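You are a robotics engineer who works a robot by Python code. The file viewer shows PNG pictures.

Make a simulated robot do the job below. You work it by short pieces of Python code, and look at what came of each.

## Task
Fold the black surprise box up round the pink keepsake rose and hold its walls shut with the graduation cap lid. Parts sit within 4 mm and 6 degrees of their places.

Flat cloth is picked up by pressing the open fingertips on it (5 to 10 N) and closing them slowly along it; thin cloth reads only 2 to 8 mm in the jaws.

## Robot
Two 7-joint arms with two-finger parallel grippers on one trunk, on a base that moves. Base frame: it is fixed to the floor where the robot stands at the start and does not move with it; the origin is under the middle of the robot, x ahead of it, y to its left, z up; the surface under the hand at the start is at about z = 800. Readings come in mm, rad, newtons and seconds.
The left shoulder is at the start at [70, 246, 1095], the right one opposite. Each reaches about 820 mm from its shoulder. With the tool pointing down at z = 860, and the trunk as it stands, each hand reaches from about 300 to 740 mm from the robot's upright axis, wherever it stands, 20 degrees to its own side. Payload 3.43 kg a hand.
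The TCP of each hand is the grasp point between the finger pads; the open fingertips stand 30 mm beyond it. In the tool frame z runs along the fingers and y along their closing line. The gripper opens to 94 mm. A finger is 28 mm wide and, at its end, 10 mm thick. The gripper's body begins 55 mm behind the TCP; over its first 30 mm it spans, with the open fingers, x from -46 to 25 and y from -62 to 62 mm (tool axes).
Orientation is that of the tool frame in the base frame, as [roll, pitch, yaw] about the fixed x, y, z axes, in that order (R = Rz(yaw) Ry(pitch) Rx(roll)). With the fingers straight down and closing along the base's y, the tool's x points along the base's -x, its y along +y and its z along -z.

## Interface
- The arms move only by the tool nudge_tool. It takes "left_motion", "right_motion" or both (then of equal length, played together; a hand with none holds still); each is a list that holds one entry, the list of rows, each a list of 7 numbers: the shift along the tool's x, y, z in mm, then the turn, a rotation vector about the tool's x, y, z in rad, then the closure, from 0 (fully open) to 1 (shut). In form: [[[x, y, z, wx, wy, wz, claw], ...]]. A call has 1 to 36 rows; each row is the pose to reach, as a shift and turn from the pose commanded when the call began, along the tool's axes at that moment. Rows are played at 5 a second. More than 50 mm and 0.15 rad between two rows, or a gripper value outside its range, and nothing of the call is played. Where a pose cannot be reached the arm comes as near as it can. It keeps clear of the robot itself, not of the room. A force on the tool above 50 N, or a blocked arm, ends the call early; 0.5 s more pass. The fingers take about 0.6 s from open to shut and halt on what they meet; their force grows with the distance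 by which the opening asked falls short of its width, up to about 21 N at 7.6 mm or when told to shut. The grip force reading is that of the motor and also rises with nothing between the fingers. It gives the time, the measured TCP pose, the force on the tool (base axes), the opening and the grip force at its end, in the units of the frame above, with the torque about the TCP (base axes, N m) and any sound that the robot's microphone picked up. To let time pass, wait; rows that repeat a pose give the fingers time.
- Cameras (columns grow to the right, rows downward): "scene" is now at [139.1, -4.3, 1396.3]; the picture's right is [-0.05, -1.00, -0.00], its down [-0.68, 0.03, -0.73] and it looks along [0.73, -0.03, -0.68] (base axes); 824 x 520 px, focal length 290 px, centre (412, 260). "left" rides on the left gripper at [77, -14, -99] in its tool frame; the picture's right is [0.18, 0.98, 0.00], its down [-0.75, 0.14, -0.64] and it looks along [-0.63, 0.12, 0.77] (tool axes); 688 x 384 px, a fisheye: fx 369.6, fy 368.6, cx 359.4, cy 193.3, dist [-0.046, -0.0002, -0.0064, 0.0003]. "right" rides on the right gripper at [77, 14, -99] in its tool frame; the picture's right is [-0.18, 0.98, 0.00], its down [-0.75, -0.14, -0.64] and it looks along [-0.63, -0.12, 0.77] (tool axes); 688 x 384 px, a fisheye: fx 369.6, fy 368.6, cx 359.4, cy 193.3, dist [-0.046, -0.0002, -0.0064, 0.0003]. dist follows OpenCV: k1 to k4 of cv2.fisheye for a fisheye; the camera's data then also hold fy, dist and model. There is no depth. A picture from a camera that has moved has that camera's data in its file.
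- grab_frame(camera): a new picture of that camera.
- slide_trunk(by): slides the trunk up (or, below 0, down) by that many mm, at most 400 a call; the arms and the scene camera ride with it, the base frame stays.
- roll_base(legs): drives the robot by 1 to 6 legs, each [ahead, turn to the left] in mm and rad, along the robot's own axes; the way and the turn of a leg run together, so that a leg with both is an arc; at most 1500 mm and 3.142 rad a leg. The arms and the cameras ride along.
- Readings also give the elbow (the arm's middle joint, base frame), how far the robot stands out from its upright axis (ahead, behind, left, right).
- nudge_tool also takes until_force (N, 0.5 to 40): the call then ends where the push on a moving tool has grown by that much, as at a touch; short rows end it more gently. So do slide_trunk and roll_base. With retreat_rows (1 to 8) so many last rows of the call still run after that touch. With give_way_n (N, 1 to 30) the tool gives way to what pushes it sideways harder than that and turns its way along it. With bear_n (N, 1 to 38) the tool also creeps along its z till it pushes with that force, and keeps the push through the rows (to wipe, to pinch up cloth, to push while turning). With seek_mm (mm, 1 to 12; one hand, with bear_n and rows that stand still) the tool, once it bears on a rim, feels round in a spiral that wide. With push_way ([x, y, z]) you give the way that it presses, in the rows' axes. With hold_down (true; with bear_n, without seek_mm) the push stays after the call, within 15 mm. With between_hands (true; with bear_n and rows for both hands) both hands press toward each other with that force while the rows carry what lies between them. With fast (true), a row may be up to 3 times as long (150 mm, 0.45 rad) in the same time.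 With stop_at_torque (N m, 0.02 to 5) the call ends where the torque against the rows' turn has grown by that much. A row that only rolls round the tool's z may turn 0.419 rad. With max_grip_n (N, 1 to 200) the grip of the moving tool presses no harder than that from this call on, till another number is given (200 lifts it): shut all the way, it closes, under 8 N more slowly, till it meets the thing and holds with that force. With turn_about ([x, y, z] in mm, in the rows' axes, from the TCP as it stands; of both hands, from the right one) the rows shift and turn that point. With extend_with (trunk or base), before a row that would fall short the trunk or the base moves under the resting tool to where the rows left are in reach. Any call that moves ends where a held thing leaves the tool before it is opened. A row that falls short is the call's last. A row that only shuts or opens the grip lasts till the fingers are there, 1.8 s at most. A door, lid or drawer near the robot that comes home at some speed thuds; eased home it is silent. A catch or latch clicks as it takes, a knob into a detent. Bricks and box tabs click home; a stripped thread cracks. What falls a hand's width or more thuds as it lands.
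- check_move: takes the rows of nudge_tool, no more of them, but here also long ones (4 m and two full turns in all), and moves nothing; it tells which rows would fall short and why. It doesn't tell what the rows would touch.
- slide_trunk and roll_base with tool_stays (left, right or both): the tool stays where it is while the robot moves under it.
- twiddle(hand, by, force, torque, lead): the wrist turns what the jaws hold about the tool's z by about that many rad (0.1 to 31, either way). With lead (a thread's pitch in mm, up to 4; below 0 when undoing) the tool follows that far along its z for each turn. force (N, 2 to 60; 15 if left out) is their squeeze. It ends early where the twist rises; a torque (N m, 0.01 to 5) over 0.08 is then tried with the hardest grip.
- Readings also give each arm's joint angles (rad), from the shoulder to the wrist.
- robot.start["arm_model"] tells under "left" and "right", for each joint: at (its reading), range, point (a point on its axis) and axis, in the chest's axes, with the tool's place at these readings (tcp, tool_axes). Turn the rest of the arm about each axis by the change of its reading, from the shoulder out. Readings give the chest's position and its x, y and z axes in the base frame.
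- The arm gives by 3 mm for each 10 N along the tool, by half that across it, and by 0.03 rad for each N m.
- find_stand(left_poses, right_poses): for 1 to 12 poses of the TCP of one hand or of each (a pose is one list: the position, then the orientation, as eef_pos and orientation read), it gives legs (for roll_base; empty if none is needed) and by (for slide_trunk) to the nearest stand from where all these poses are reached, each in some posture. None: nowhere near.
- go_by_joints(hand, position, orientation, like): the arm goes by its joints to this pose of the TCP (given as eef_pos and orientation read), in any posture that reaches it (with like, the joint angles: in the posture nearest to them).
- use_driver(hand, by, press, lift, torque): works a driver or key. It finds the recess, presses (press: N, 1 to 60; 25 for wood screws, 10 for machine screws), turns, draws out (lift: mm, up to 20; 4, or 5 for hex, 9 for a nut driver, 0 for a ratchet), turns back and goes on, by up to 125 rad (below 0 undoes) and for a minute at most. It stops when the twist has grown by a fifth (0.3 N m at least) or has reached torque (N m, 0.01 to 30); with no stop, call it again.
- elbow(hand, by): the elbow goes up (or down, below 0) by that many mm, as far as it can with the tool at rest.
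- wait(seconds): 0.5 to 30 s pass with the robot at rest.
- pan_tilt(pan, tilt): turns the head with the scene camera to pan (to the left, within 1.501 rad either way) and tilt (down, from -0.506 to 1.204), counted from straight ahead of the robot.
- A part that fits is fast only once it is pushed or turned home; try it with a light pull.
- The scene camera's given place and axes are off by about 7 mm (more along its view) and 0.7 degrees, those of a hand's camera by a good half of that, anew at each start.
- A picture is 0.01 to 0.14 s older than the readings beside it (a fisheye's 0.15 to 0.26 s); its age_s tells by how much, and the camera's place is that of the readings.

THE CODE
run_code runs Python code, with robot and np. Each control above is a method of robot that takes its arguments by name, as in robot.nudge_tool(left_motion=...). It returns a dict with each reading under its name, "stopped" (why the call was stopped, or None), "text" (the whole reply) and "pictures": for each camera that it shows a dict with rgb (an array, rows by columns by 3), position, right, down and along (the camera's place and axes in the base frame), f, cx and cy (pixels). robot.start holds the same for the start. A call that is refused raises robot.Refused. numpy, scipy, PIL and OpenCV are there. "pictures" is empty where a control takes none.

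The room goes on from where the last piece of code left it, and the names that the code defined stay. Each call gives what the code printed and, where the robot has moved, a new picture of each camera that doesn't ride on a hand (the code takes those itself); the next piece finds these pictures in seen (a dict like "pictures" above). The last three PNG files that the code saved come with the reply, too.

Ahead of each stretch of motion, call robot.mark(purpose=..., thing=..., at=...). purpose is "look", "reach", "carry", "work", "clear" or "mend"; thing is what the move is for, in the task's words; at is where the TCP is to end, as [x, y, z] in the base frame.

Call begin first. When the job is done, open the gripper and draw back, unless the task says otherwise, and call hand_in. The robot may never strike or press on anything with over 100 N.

Request:
begin()

```text
The code runs in /workdir/runs/start0.
time_s: 0.0
left_eef_pos: [483.9, 83.7, 1078.8]
left_orientation: [-3.14, 0.001, 3.141]
left_contact_force: [-0.1, 0.1, 0.4]
left_moment: [-0.01, -0.01, -0.01]
left_grip_width: 93.9
left_gripper_force: 0.0
left_joint angles: [2.649, 0.211, 0.686, 1.609, -0.033, -1.527, 1.161]
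left_elbow: [224.2, 286.3, 1337.4]
right_eef_pos: [301.9, -658.7, 1122.2]
right_orientation: [-3.141, 0.001, -3.141]
right_contact_force: [-0.1, -0.4, 0.5]
right_moment: [0.02, 0.0, 0.0]
right_grip_width: 93.9
right_gripper_force: 0.1
right_joint angles: [2.763, 0.258, -1.18, 1.375, 0.761, -1.667, -0.723]
right_elbow: [180.7, -344.7, 1346.5]
trunk travel left (down, up): [-675.0, 165.0]
robot x, y, heading: [1.8, -0.5, -0.006]
stands out: [541.0, 272.0, 360.0, 721.0]
chest position: [0.3, -1.0, 1095.6]
chest axes: [[1.0, 0.0, -0.0001], [0.0, 1.0, 0.0002], [0.0001, -0.0002, 1.0]]
head pan, tilt: [-0.045, 0.745]
at 0 s; pictures: scene
```

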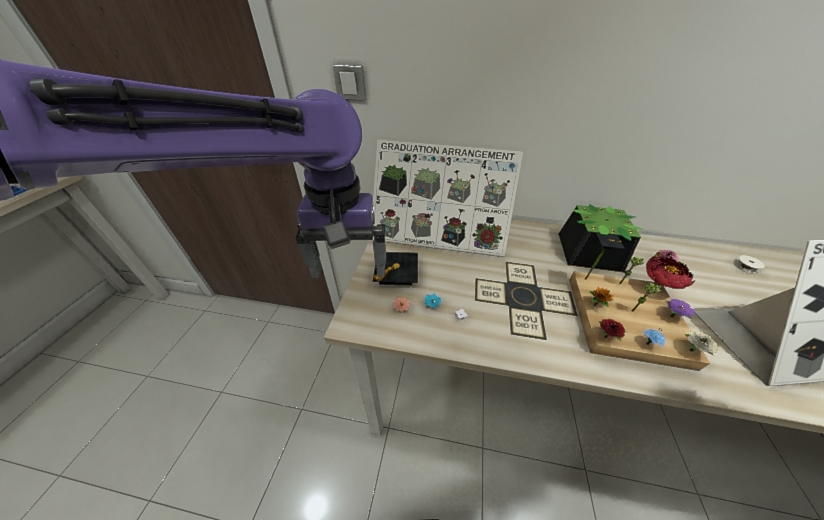

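```python
from PIL import Image
import cv2, json
print(robot.start.keys())
for k,v in robot.start.items():
    if k not in('pictures','text'): print(k, v)
P=robot.start['pictures']['scene']
print({k:v for k,v in P.items() if k!='rgb'})
def save(rgb,name,box=None,s=1):
    im=Image.fromarray(np.asarray(rgb).astype(np.uint8))
    if box: im=im.crop(box)
    if s!=1: im=im.resize((int(im.width*s),int(im.height*s)),Image.LANCZOS)
    im.save(name)
save(P['rgb'],'a.png',(360,230,600,360),5)
L=robot.grab_frame(camera='left'); R=robot.grab_frame(camera='right')
print(L['text']);
save(L['pictures']['left']['rgb'],'l.png',s=2); save(R['pictures']['right']['rgb'],'r.png',s=2)
```

```text
dict_keys(['stopped', 'text', 'time_s', 'left_eef_pos', 'left_orientation', 'left_contact_force', 'left_moment', 'left_grip_width', 'left_gripper_force', 'left_joint angles', 'left_elbow', 'right_eef_pos', 'right_orientation', 'right_contact_force', 'right_moment', 'right_grip_width', 'right_gripper_force', 'right_joint angles', 'right_elbow', 'trunk travel left (down, up)', 'robot x, y, heading', 'stands out', 'chest position', 'chest axes', 'head pan, tilt', 'pictures', 'arm_model'])
stopped None
time_s 0.0
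left_eef_pos [483.9, 83.7, 1078.8]
left_orientation [-3.14, 0.001, 3.141]
left_contact_force [-0.1, 0.1, 0.4]
left_moment [-0.01, -0.01, -0.01]
left_grip_width 93.9
left_gripper_force 0.0
left_joint angles [2.649, 0.211, 0.686, 1.609, -0.033, -1.527, 1.161]
left_elbow [224.2, 286.3, 1337.4]
right_eef_pos [301.9, -658.7, 1122.2]
right_orientation [-3.141, 0.001, -3.141]
right_contact_force [-0.1, -0.4, 0.5]
right_moment [0.02, 0.0, 0.0]
right_grip_width 93.9
right_gripper_force 0.1
right_joint angles [2.763, 0.258, -1.18, 1.375, 0.761, -1.667, -0.723]
right_elbow [180.7, -344.7, 1346.5]
trunk travel left (down, up) [-675.0, 165.0]
robot x, y, heading [1.8, -0.5, -0.006]
stands out [541.0, 272.0, 360.0, 721.0]
chest position [0.3, -1.0, 1095.6]
chest axes [[1.0, 0.0, -0.0001], [0.0, 1.0, 0.0002], [0.0001, -0.0002, 1.0]]
head pan, tilt [-0.045, 0.745]
arm_model {'left': {'at': [2.64889, 0.21049, 0.68644, 1.60867, -0.03299, -1.52734, 1.16012], 'range': [[-1.15192, 2.96706], [-0.40143, 2.56563], [-2.56563, 2.56563], [0.03491, 2.51327], [-2.86234, 2.86234], [-2.86234, 2.86234], [-3.00197, 3.00197]], 'point': [[69.9, 177.3, 0.0], [69.9, 246.5, 0.0], [110.0, 264.6, 74.9], [225.8, 288.6, 242.1], [318.1, 226.9, 237.3], [483.2, 84.3, 173.2], [483.3, 84.2, 118.2]], 'axis': [[0.0, -1.0, 0.0002], [-0.8811, 0.0001, 0.4728], [-0.4624, -0.209, -0.8617], [0.4821, 0.7563, -0.4422], [-0.7261, 0.6274, 0.2815], [-0.7944, -0.3461, 0.4992], [-0.0014, 0.0004, 1.0]], 'slides': [False, False, False, False, False, False, False], 'tcp': [483.5, 84.2, -16.8], 'tool_axes': [[-1.0, -0.0007, -0.0014], [-0.0007, 1.0, -0.0004], [0.0014, -0.0004, -1.0]]}, 'right': {'at': [2.76355, 0.25744, -1.17914, 1.37567, 0.76096, -1.66661, -0.72326], 'range': [[-1.15192, 2.96706], [-0.40143, 2.56563], [-2.56563, 2.56563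], [0.03491, 2.51327], [-2.86234, 2.86234], [-2.86234, 2.86234], [-3.00197, 3.00197]], 'point': [[69.9, -176.9, 0.1], [69.9, -246.1, 0.1], [100.9, -268.2, 78.2], [181.1, -346.3, 249.7], [225.5, -447.7, 258.9], [301.0, -658.4, 218.3], [301.0, -658.4, 163.3]], 'axis': [[0.0, -1.0, 0.0002], [0.9295, -0.0001, -0.3689], [0.3568, -0.2545, 0.8989], [0.8949, 0.369, -0.2508], [0.332, -0.9263, -0.1782], [-0.5731, -0.6492, -0.5001], [0.0001, -0.0001, -1.0]], 'slides': [False, False, False, False, False, False, False], 'tcp': [301.0, -658.4, 28.3], 'tool_axes': [[-1.0, 0.0, -0.0001], [0.0, 1.0, -0.0001], [0.0001, -0.0001, -1.0]]}}
{'position': array([ 139.1,   -4.3, 1396.3]), 'right': array([-4.56e-02, -9.99e-01, -2.00e-04]), 'down': array([-0.6776,  0.0311, -0.7348]), 'along': array([ 0.734 , -0.0334, -0.6783]), 'f': 290.0, 'cx': 412.0, 'cy': 260.0, 'age_s': 0.036}
taken
at 0 s; pictures: a.png, l.png, r.png
```

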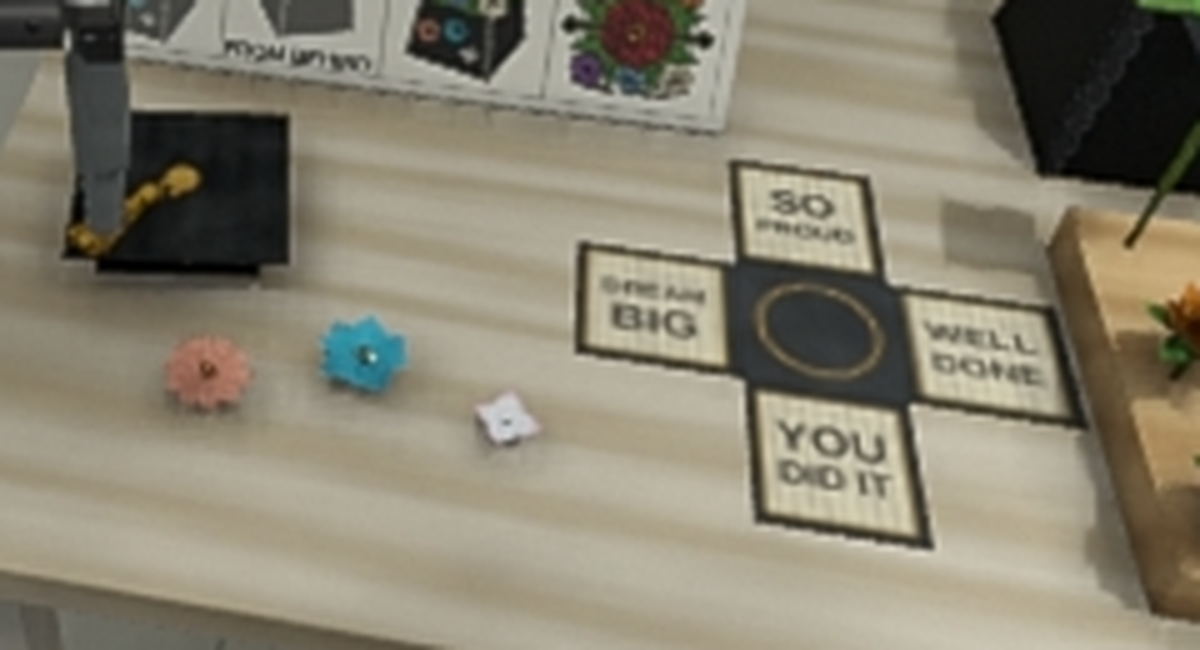

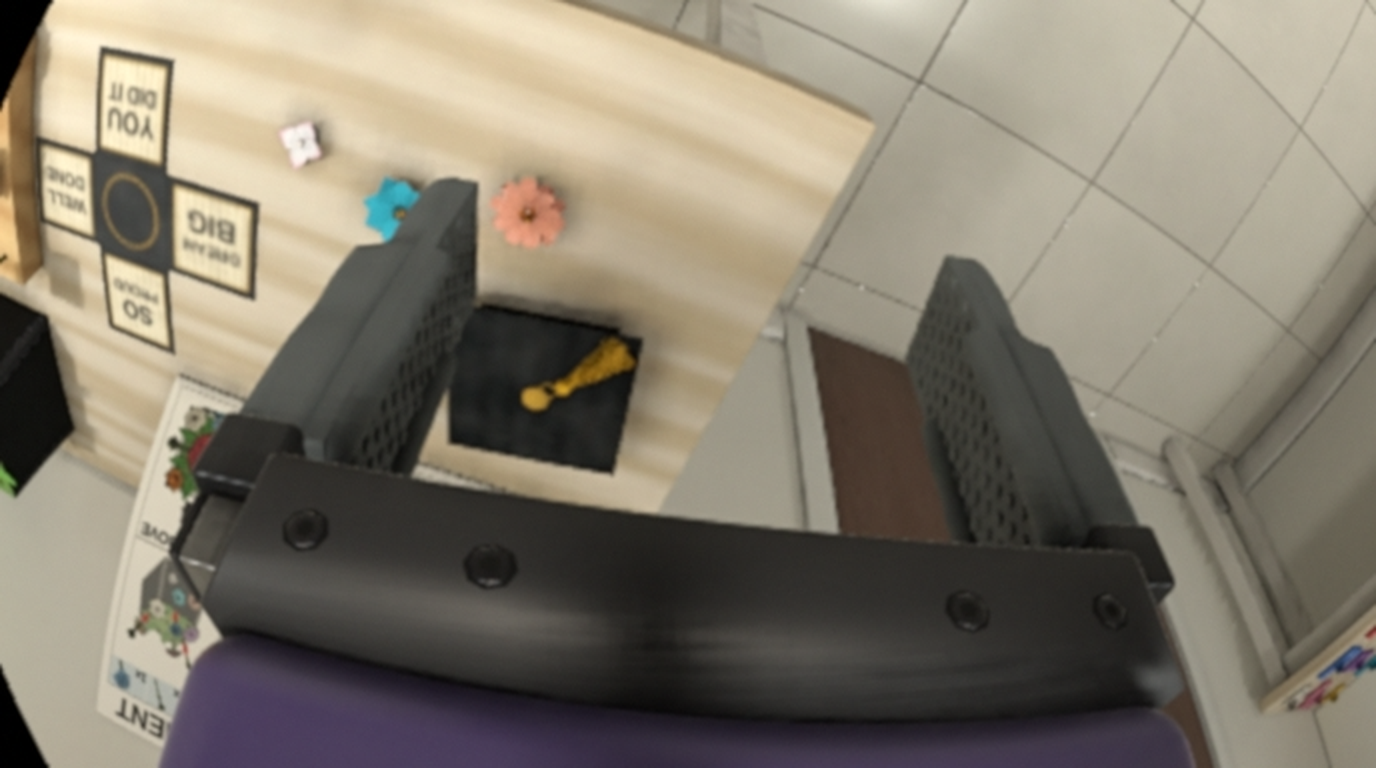

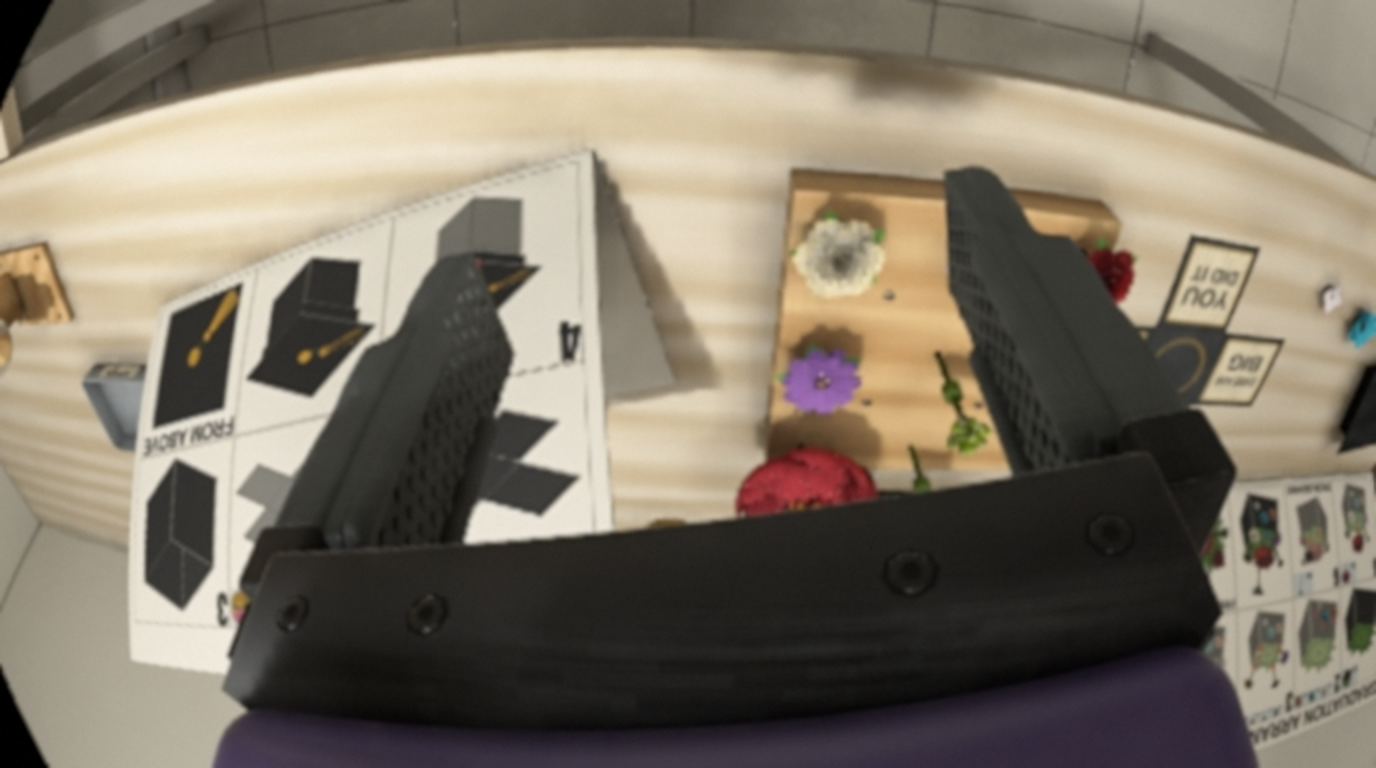

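```python
save(P['rgb'],'a.png',(540,190,824,400),4)
robot.mark(purpose='look',thing='surprise box card and pink keepsake rose',at=[483.9,83.7,1078.8])
r=robot.pan_tilt(pan=-0.85,tilt=0.72)
print(r['text'])
S1=robot.grab_frame(camera='scene')['pictures']['scene']
save(S1['rgb'],'b.png',s=2)
```

```text
time_s: 1.5
left_eef_pos: [484.0, 83.7, 1078.8]
left_orientation: [-3.14, 0.001, 3.141]
left_contact_force: [0.2, 0.1, -0.4]
left_moment: [-0.03, -0.01, -0.01]
left_grip_width: 93.9
left_gripper_force: 0.1
left_joint angles: [2.649, 0.211, 0.686, 1.609, -0.033, -1.527, 1.161]
left_elbow: [224.2, 286.3, 1337.4]
right_eef_pos: [301.9, -658.7, 1122.2]
right_orientation: [-3.141, 0.001, -3.141]
right_contact_force: [0.1, 0.3, 0.4]
right_moment: [0.0, -0.01, -0.02]
right_grip_width: 93.9
right_gripper_force: 0.1
right_joint angles: [2.763, 0.258, -1.18, 1.375, 0.761, -1.667, -0.723]
right_elbow: [180.7, -344.7, 1346.5]
trunk travel left (down, up): [-675.0, 165.0]
robot x, y, heading: [1.8, -0.5, -0.006]
stands out: [541.0, 272.0, 360.0, 721.0]
chest position: [0.3, -1.0, 1095.6]
chest axes: [[1.0, 0.0, -0.0001], [0.0, 1.0, 0.0002], [0.0001, -0.0002, 1.0]]
head pan, tilt: [-0.85, 0.723]
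at 2 s; pictures: scene, a.png, b.png
```

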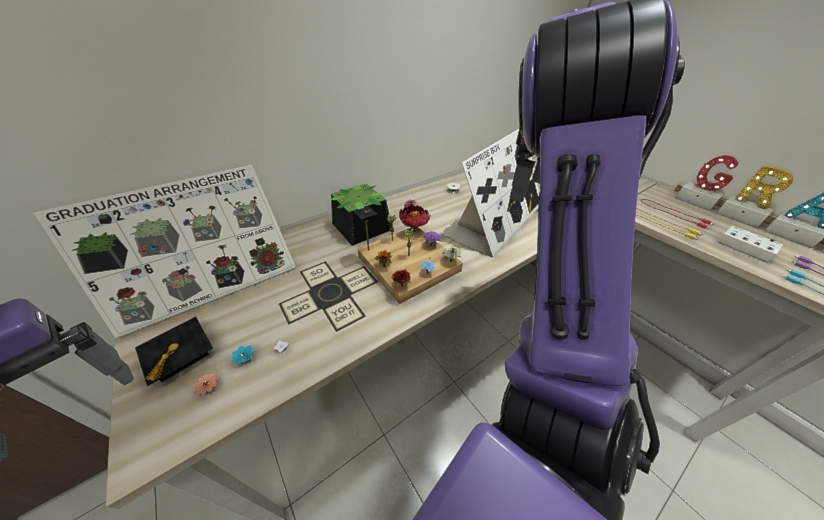

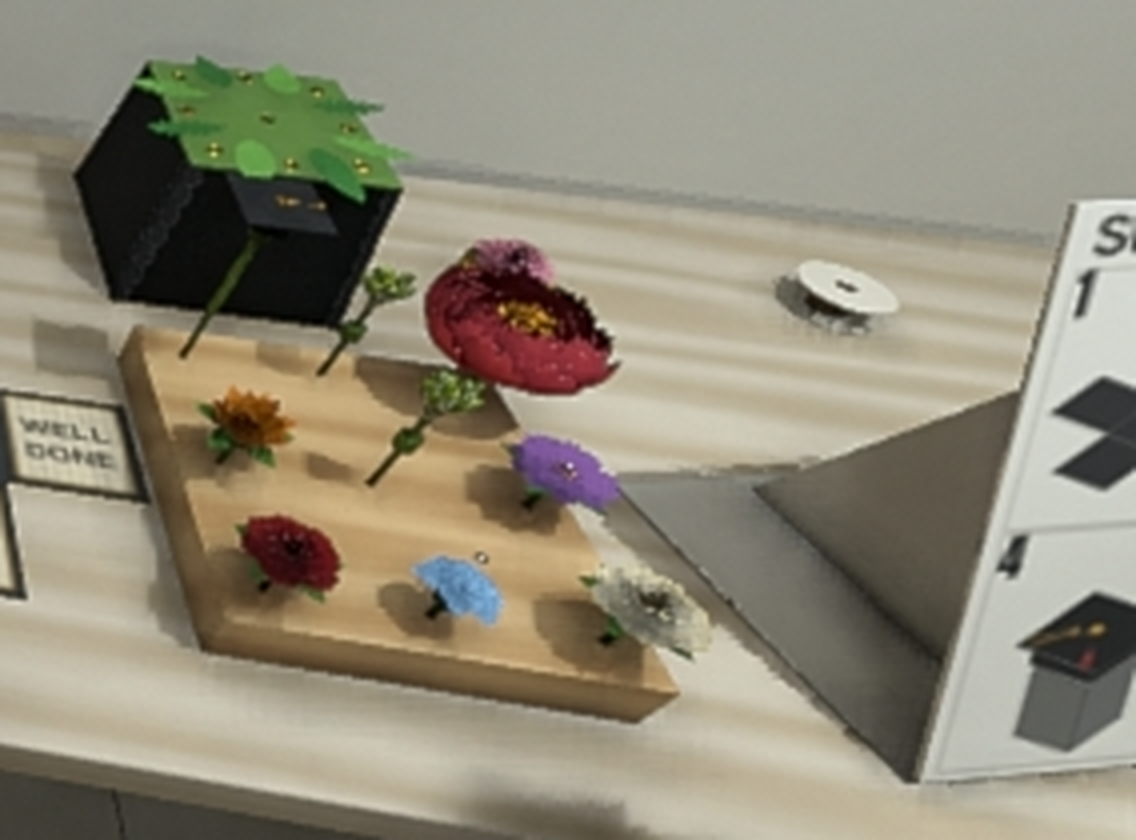

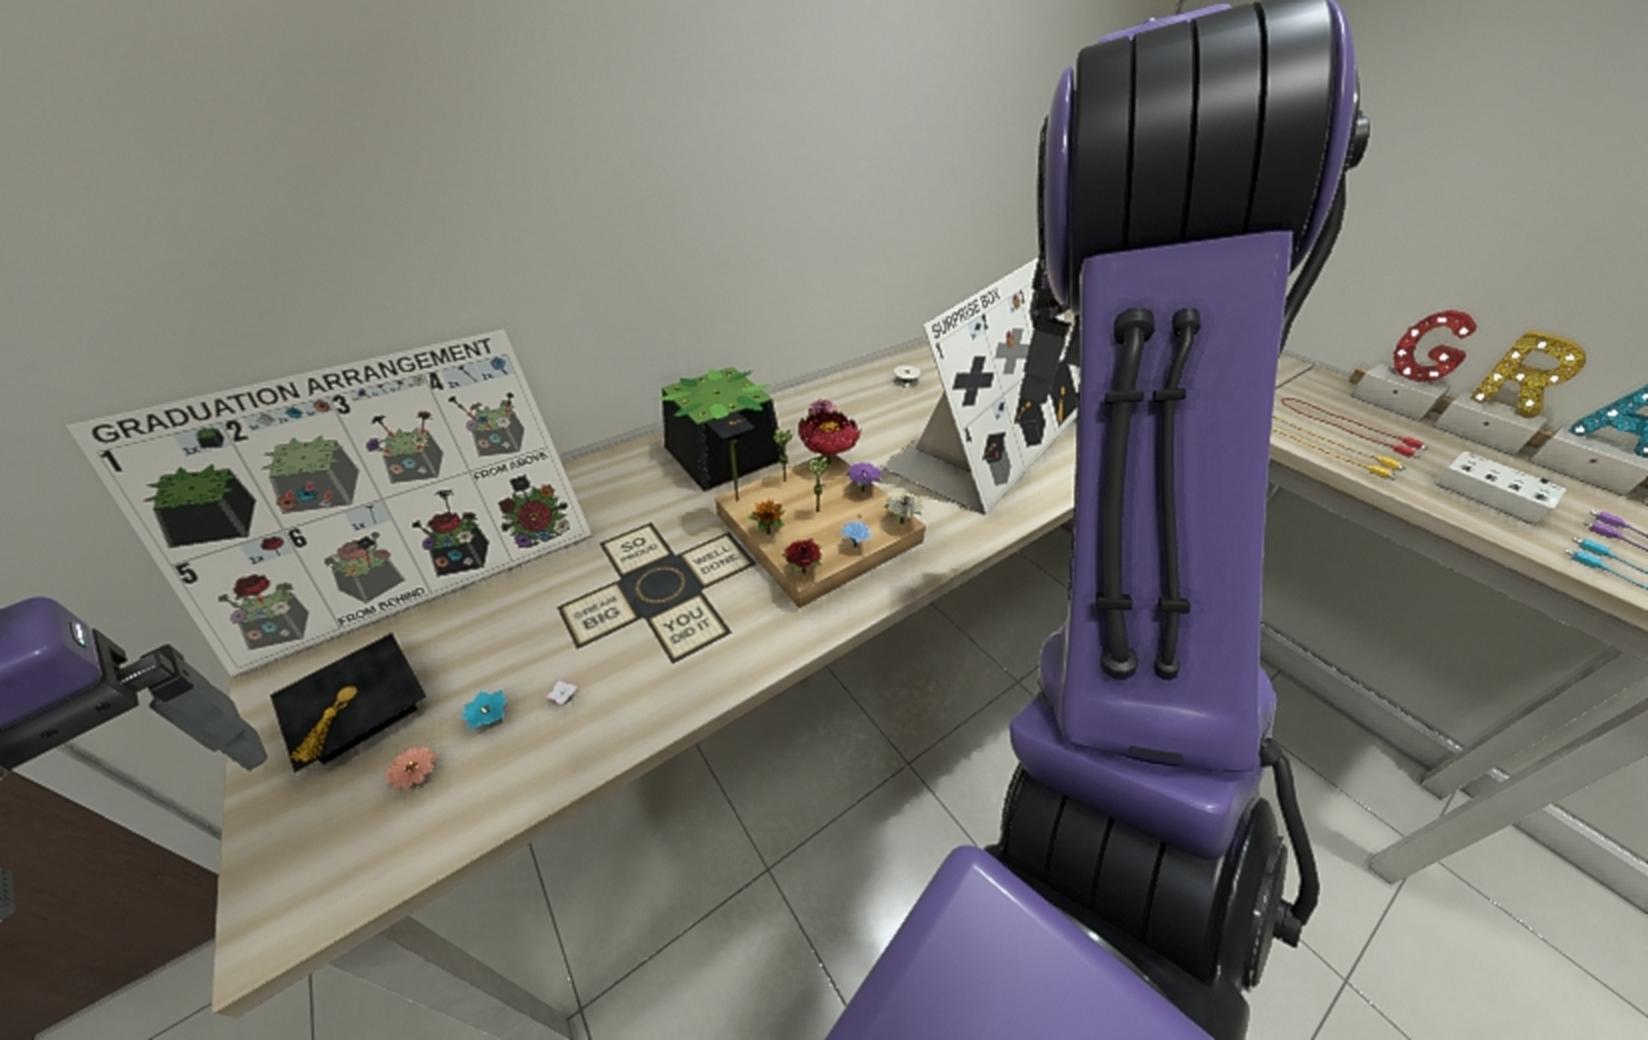

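```python
save(S1['rgb'],'a.png',(455,120,555,260),8)
save(S1['rgb'],'b.png',(380,170,480,270),10)
save(R['pictures']['right']['rgb'],'c.png',(40,60,320,350),4)
```

```text
at 2 s; pictures: a.png, b.png, c.png
```

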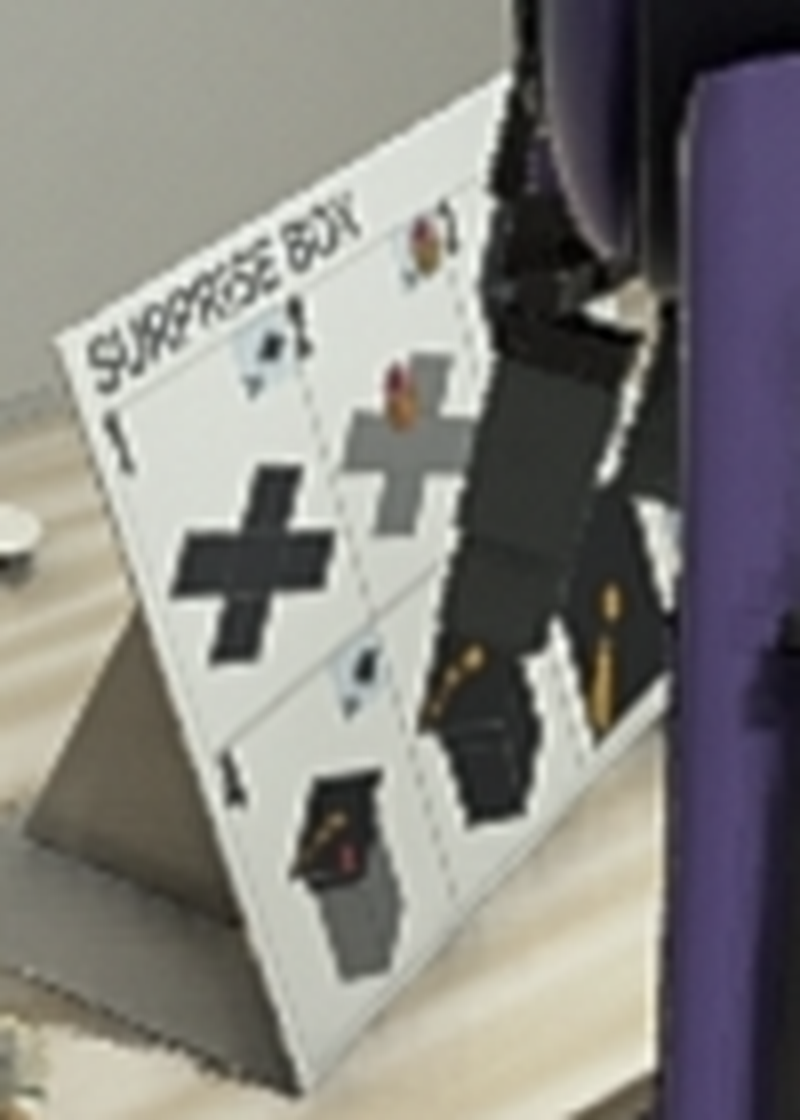

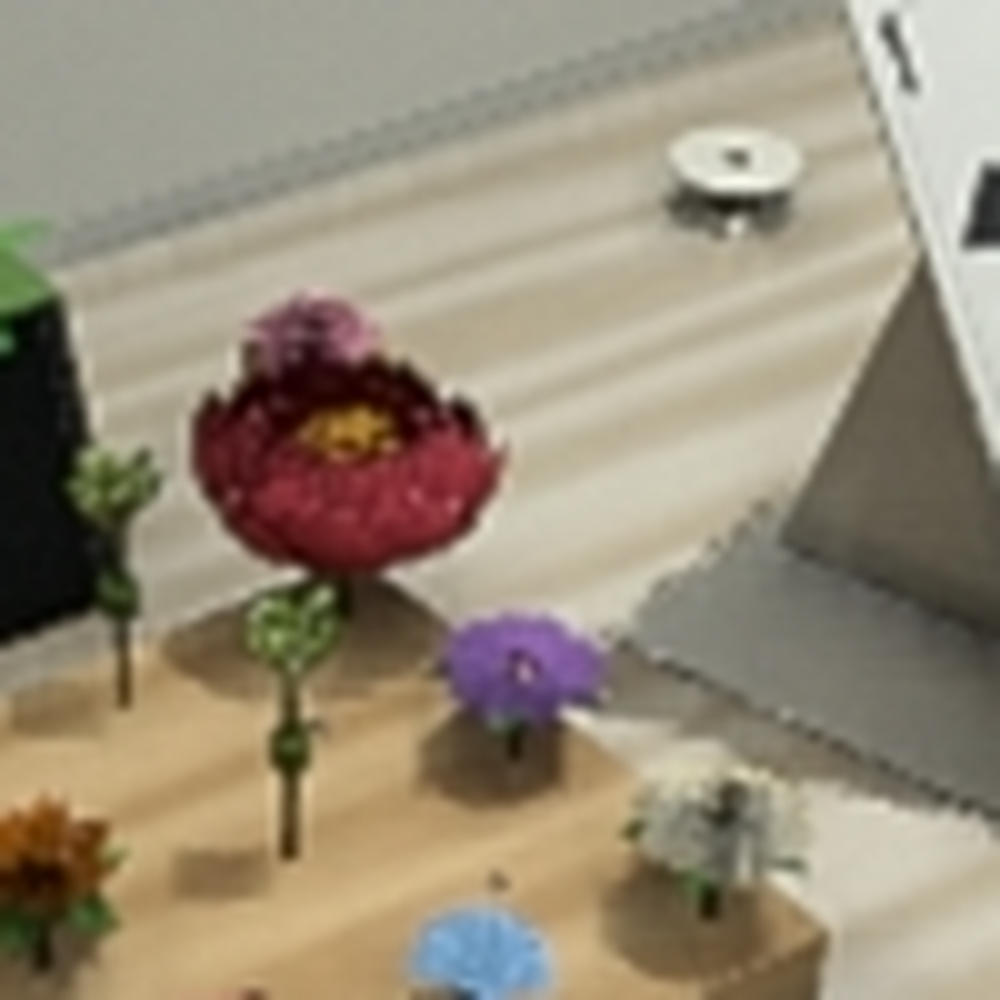

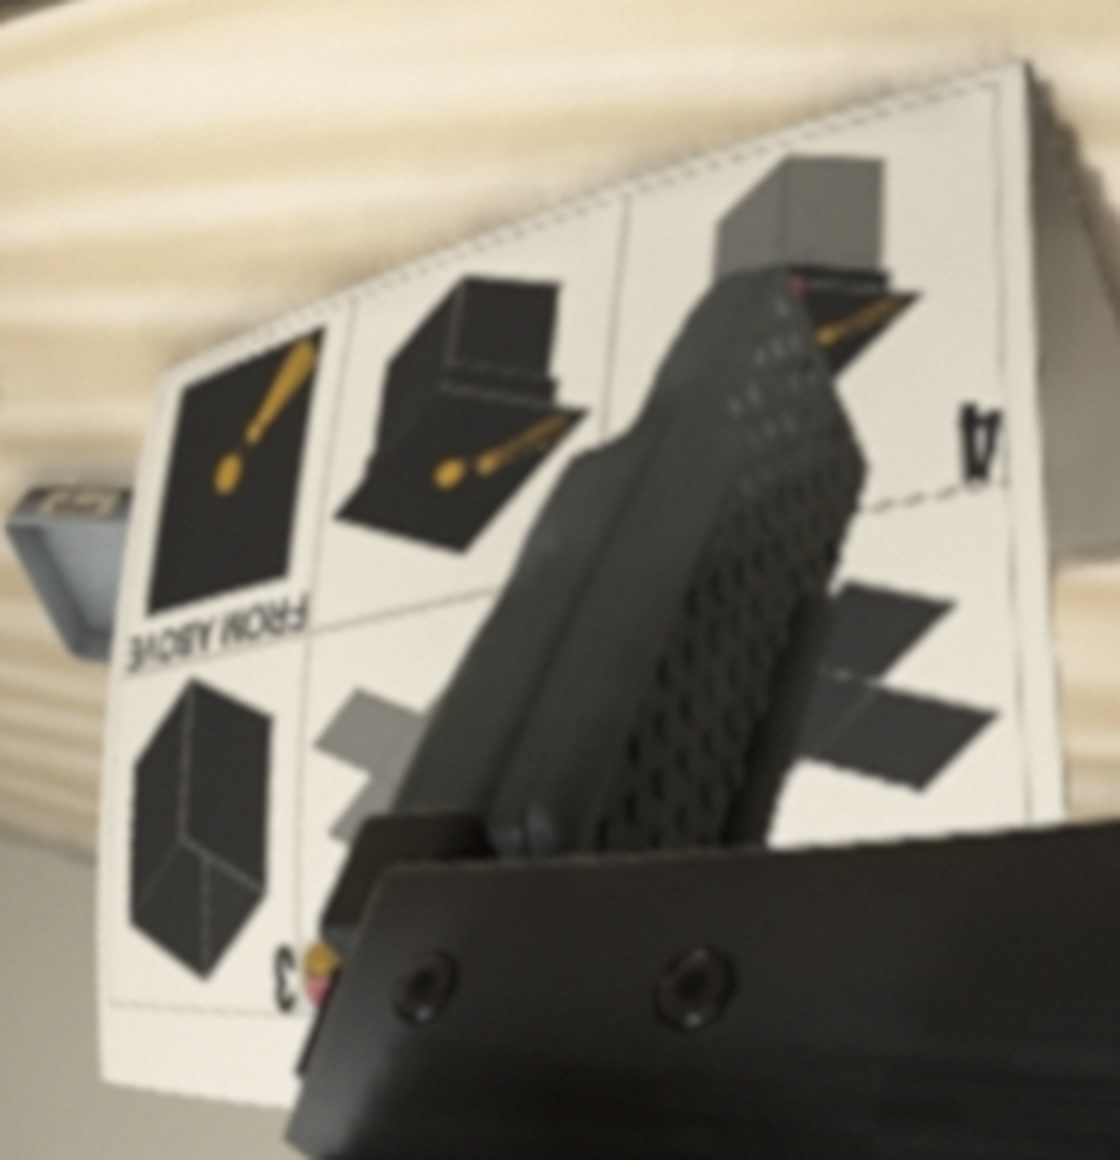

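```python
from scipy.spatial.transform import Rotation as Rot
np.set_printoptions(precision=1,suppress=True,linewidth=150)
def ray(C,u,v):
    if 'dist' in C and C.get('dist') is not None:
        K=np.array([[C['f'],0,C['cx']],[0,C.get('fy',C['f']),C['cy']],[0,0,1.]])
        p=cv2.fisheye.undistortPoints(np.array([[[u,v]]],float),K,np.array(C['dist'],float))[0,0]
    else: p=[(u-C['cx'])/C['f'],(v-C['cy'])/C['f']]
    d=np.array(C['right'])*p[0]+np.array(C['down'])*p[1]+np.array(C['along'])
    return d/np.linalg.norm(d)
def onz(C,u,v,z=800):
    d=ray(C,u,v); o=np.array(C['position'],float); return o+d*(z-o[2])/d[2]
def proj(C,X):
    X=np.atleast_2d(np.array(X,float))-np.array(C['position'],float)
    c=np.stack([X@np.array(C['right']),X@np.array(C['down']),X@np.array(C['along'])],1)
    if 'dist' in C and C.get('dist') is not None:
        rr=np.hypot(c[:,0],c[:,1]); th=np.arctan2(rr,c[:,2]); k=C['dist']
        td=th*(1+k[0]*th**2+k[1]*th**4+k[2]*th**6+k[3]*th**8)
        return np.stack([C['f']*td*c[:,0]/rr+C['cx'],C.get('fy',C['f'])*td*c[:,1]/rr+C['cy']],1)
    return np.stack([C['f']*c[:,0]/c[:,2]+C['cx'],C['f']*c[:,1]/c[:,2]+C['cy']],1)
def tri(obs):
    A=np.zeros((3,3));b=np.zeros(3)
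    for C,u,v in obs:
        d=ray(C,u,v);M=np.eye(3)-np.outer(d,d);A+=M;b+=M@np.array(C['position'],float)
    X=np.linalg.solve(A,b)
    return X,[float(np.linalg.norm(np.cross(X-np.array(C['position']),ray(C,u,v)))) for C,u,v in obs]
L0=L['pictures']['left'];R0=R['pictures']['right'];S0=P
print({k:v for k,v in L0.items() if k!='rgb'})
def z5(x,y): return (360+x/5-0.5,230+y/5-0.5)
pts={'far_l':(732,160),'far_r':(869,176),'b_fl':(738,260),'b_fr':(886,283),'left_far':(580,241),'left_near':(576,351),'b_nl':(745,377),'b_nr':(908,402),'near_l':(756,520),'near_r':(932,547),'right_far':(1060,308),'right_near':(1086,427),'ring':(820,331)}
for k,p in pts.items(): print(k,onz(S0,*z5(*p)))
print('block',[onz(S0,540+x/4,190+y/4,z) for x,y,z in [(205,650,800),(640,720,800),(120,358,800)]])
print('table edge',onz(S0,326,338),onz(S0,824,425),onz(S0,660,236),onz(S0,800,248))
print('ring tri',tri([(S0,*z5(820,331)),(L0,130/2,211/2),(R0,1178/2,364/2)]))
print('near_l tri',tri([(S0,*z5(756,520)),(L0,173/2,60/2),(R0,1260/2,247/2)]))
print('knob tri',tri([(S0,*z5(180,180)),(L0,536/2,398/2)]))
for z in (820,840,860,880): print('rose',z,onz(S0,540+510/4,190+258/4,z),onz(S1,380+31.5,170+33,z))
print('peony',tri([(S0,540+530/4,190+320/4),(S1,415,213.5),(R0,806/2,505/2)]))
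for p in [(66,259),(290,263),(290,115)]: print('lid',onz(S0,*z5(*p),825))
for p in [(642,339),(613,472),(449,441),(480,305)]: print('lidL',onz(L0,p[0]/2,p[1]/2,825))
```

```text
{'position': array([ 405.1,   69.5, 1176.7]), 'right': array([-0.2,  1. , -0. ]), 'down': array([0.8, 0.1, 0.6]), 'along': array([ 0.6,  0.1, -0.8]), 'f': 369.6, 'cx': 359.4, 'cy': 193.3, 'fy': 368.6, 'dist': array([-0., -0., -0.,  0.]), 'model': 'fisheye', 'age_s': 0.209}
far_l [ 764.7 -316.1  800. ]
far_r [ 747.2 -393.7  800. ]
b_fl [ 683.3 -296.2  800. ]
b_fr [ 662.4 -372.9  800. ]
left_far [ 702.  -210.6  800. ]
left_near [ 622.4 -192.   800. ]
b_nl [ 601.2 -276.1  800. ]
b_nr [ 581.5 -354.6  800. ]
near_l [ 516.2 -256.4  800. ]
near_r [ 498.  -334.4  800. ]
right_far [ 640.1 -460.7  800. ]
right_near [ 562.  -438.2  800. ]
ring [ 630.1 -325.1  800. ]
block [array([ 459., -423.,  800.]), array([ 408. , -635.8,  800. ]), array([ 682.8, -475.9,  800. ])]
table edge [523.9 180.3 800. ] [ 293.4 -784.6  800. ] [ 864.2 -863.8  800. ] [  784.  -1265.9   800. ]
ring tri (array([ 623.7, -320.7,  803.9]), [2.8206237248187556, 3.1609831408825837, 5.609204481476772])
near_l tri (array([ 511.6, -254.9,  803. ]), [2.3420232155594425, 2.2978614547007923, 4.56468418361193])
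knob tri (array([693.6,  15.1, 863.2]), [2.192836165764403, 2.1928361657643682])
rose 820 [ 751.9 -797.1  820. ] [ 764.5 -811.3  820. ]
rose 840 [ 730.7 -769.5  840. ] [ 741.9 -785.6  840. ]
rose 860 [ 709.4 -742.   860. ] [ 719.2 -759.9  860. ]
rose 880 [ 688.1 -714.5  880. ] [ 696.6 -734.2  880. ]
peony (array([ 609.4, -656.6,  902.8]), [0.5194596758425191, 7.295119383540278, 6.783550970360517])
lid [677.8  77.  825. ]
lid [669.3 -43.2 825. ]
lid [789.6 -50.4 825. ]
lidL [666.7  72.2 825. ]
lidL [784.7  65.5 825. ]
lidL [778.5 -53.1 825. ]
lidL [658.5 -27.  825. ]
at 2 s; pictures: none, as the robot has not moved
```

```python
np.set_printoptions(precision=3)
print('gcard TR',tri([(S0,522,150),(S1,251,166),(L0,97/2,712/2)]))
print('gcard BR',tri([(S0,505,256),(S1,296,269),(L0,180/2,375/2)]))
print('gcard BL',onz(S1,116,337), 'TL', tri([(S0,378,140),(S1,34,211)]))
print('scard BL',tri([(S0,770,385),(S1,492.5,256),(R0,593/2,150/2)]))
print('scard BR',onz(R0,160/2,305/2))
for z in (950,980,1000,1020,1050): print(z,'scard TL',onz(S0,808,240,z),onz(S1,462,162,z),'TR',onz(R0,65,330,z))
print('planter',onz(S0,540+112/4,190+298/4),onz(S0,540+335/4,190+325/4),onz(S0,540+76/4,190+178/4))
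for z in (880,900,920): print(z,onz(S0,540+200/4,190+170/4,z),onz(S0,540+402/4,190+188/4,z),onz(S0,540+150/4,190+62/4,z))
print('pick',onz(S0,540+183/4,190+356/4,825),[onz(S0,540+285/4,190+203/4,z) for z in (920,940,960)])
th=-0.235
dn=lambda yaw:[np.pi,0,np.pi+yaw]
for lp,rp in [([[690,15,870]+dn(th),[626,-322,950]+dn(th)],[[710,-745,850]+dn(th),[710,-745,1000]+dn(th),[626,-322,830]+dn(th)])]:
    print(robot.find_stand(left_poses=lp,right_poses=rp)['text'])
```

```text
gcard TR (array([ 935.326, -350.785, 1068.72 ]), [0.8280016652663865, 2.2079230513014845, 2.65211616231725])
gcard BR (array([ 785.804, -316.186,  803.222]), [2.3171021921993065, 2.7966846235694236, 2.5641751904596113])
gcard BL [906.664  99.904 800.   ] TL (array([ 976.404,   52.335, 1094.085]), [4.959238585537402, 4.959238585537531])
scard BL (array([ 370.1  , -748.084,  808.24 ]), [3.197007850827701, 4.119146068344743, 1.0546055217300625])
scard BR [  390.387 -1171.51    800.   ]
950 scard TL [ 649.773 -999.183  950.   ] [ 673.23  -997.647  950.   ] TR [  770.421 -1541.643   950.   ]
980 scard TL [ 615.446 -932.308  980.   ] [ 635.521 -935.449  980.   ] TR [  710.187 -1442.657   980.   ]
1000 scard TL [ 592.561 -887.724 1000.   ] [ 610.381 -893.984 1000.   ] TR [  670.031 -1376.666  1000.   ]
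1020 scard TL [ 569.676 -843.141 1020.   ] [ 585.242 -852.519 1020.   ] TR [  629.875 -1310.676  1020.   ]
1050 scard TL [ 535.349 -776.265 1050.   ] [ 547.532 -790.321 1050.   ] TR [  569.641 -1211.69   1050.   ]
planter [ 743.306 -497.3    800.   ] [ 707.959 -646.725  800.   ] [ 887.613 -531.365  800.   ]
880 [ 792.394 -555.191  880.   ] [ 764.983 -689.455  880.   ] [ 937.281 -586.572  880.   ]
900 [ 767.087 -533.851  900.   ] [ 740.738 -662.914  900.   ] [ 906.362 -564.016  900.   ]
920 [ 741.78  -512.511  920.   ] [ 716.493 -636.373  920.   ] [ 875.442 -541.461  920.   ]
pick [ 659.859 -499.595  825.   ] [array([ 704.649, -550.332,  920.   ]), array([ 680.902, -527.404,  940.   ]), array([ 657.154, -504.476,  960.   ])]
legs: [[0.0, -0.464], [335.4, 0.0], [0.0, 0.464]]
by: 0.0
at 2 s; pictures: scene
```

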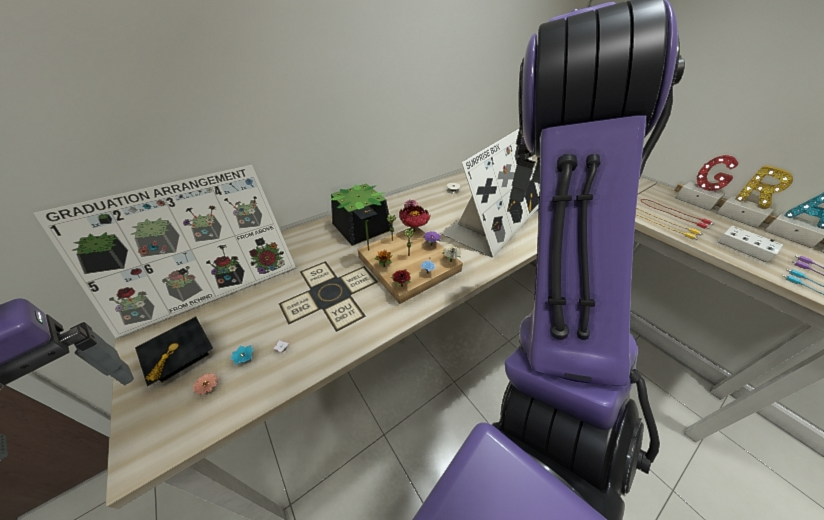

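```python
def show(r,keys=None):
    for k in ['stopped','time_s']+[h+'_'+n for h in ('left','right') for n in ('eef_pos','orientation','contact_force','moment','grip_width','gripper_force','joint angles')]:
        if k in r and (keys is None or not k.startswith(('left','right')) or k.startswith(keys)): print(k,r[k],end='; ')
    print()
    extra=[l for l in r['text'].split('\n') if not l.startswith(('left_','right_','time_s','trunk travel','robot x','stands out','chest','head pan'))]
    if extra: print(' | '.join(extra))
robot.mark(purpose='reach',thing='pink keepsake rose',at=[312,-963,1122])
r=robot.roll_base(legs=[[0,-0.965],[303,0],[0,0.736]])
print(r['text'])
r=robot.pan_tilt(pan=-0.15,tilt=0.92); ST=r
S2=robot.grab_frame(camera='scene')['pictures']['scene']
L2=robot.grab_frame(camera='left')['pictures']['left']; R2=robot.grab_frame(camera='right')['pictures']['right']
save(L2['rgb'],'l.png',s=2); save(R2['rgb'],'r.png',s=2); save(S2['rgb'],'s.png',(200,100,700,400),3)
```

```text
time_s: 8.2
left_eef_pos: [660.1, -280.2, 1078.2]
left_orientation: [-3.14, 0.002, 2.906]
left_contact_force: [0.6, 0.1, -0.9]
left_moment: [0.02, 0.01, 0.02]
left_grip_width: 93.9
left_gripper_force: 0.0
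left_joint angles: [2.649, 0.208, 0.684, 1.607, -0.031, -1.527, 1.159]
left_elbow: [456.7, -21.4, 1338.1]
right_eef_pos: [309.0, -960.1, 1123.1]
right_orientation: [3.14, 0.0, 2.905]
right_contact_force: [-0.1, 0.3, 0.1]
right_moment: [0.03, 0.0, 0.0]
right_grip_width: 93.9
right_gripper_force: 0.0
right_joint angles: [2.765, 0.26, -1.178, 1.372, 0.759, -1.669, -0.721]
right_elbow: [264.7, -628.6, 1345.1]
trunk travel left (down, up): [-675.0, 165.0]
robot x, y, heading: [167.7, -249.0, -0.233]
stands out: [541.0, 272.0, 359.0, 721.0]
chest position: [168.7, -248.1, 1095.1]
chest axes: [[0.9725, -0.2328, 0.0], [0.2328, 0.9725, 0.0005], [-0.0001, -0.0004, 1.0]]
head pan, tilt: [-0.85, 0.723]
at 10 s; pictures: scene, l.png, r.png, s.png
```

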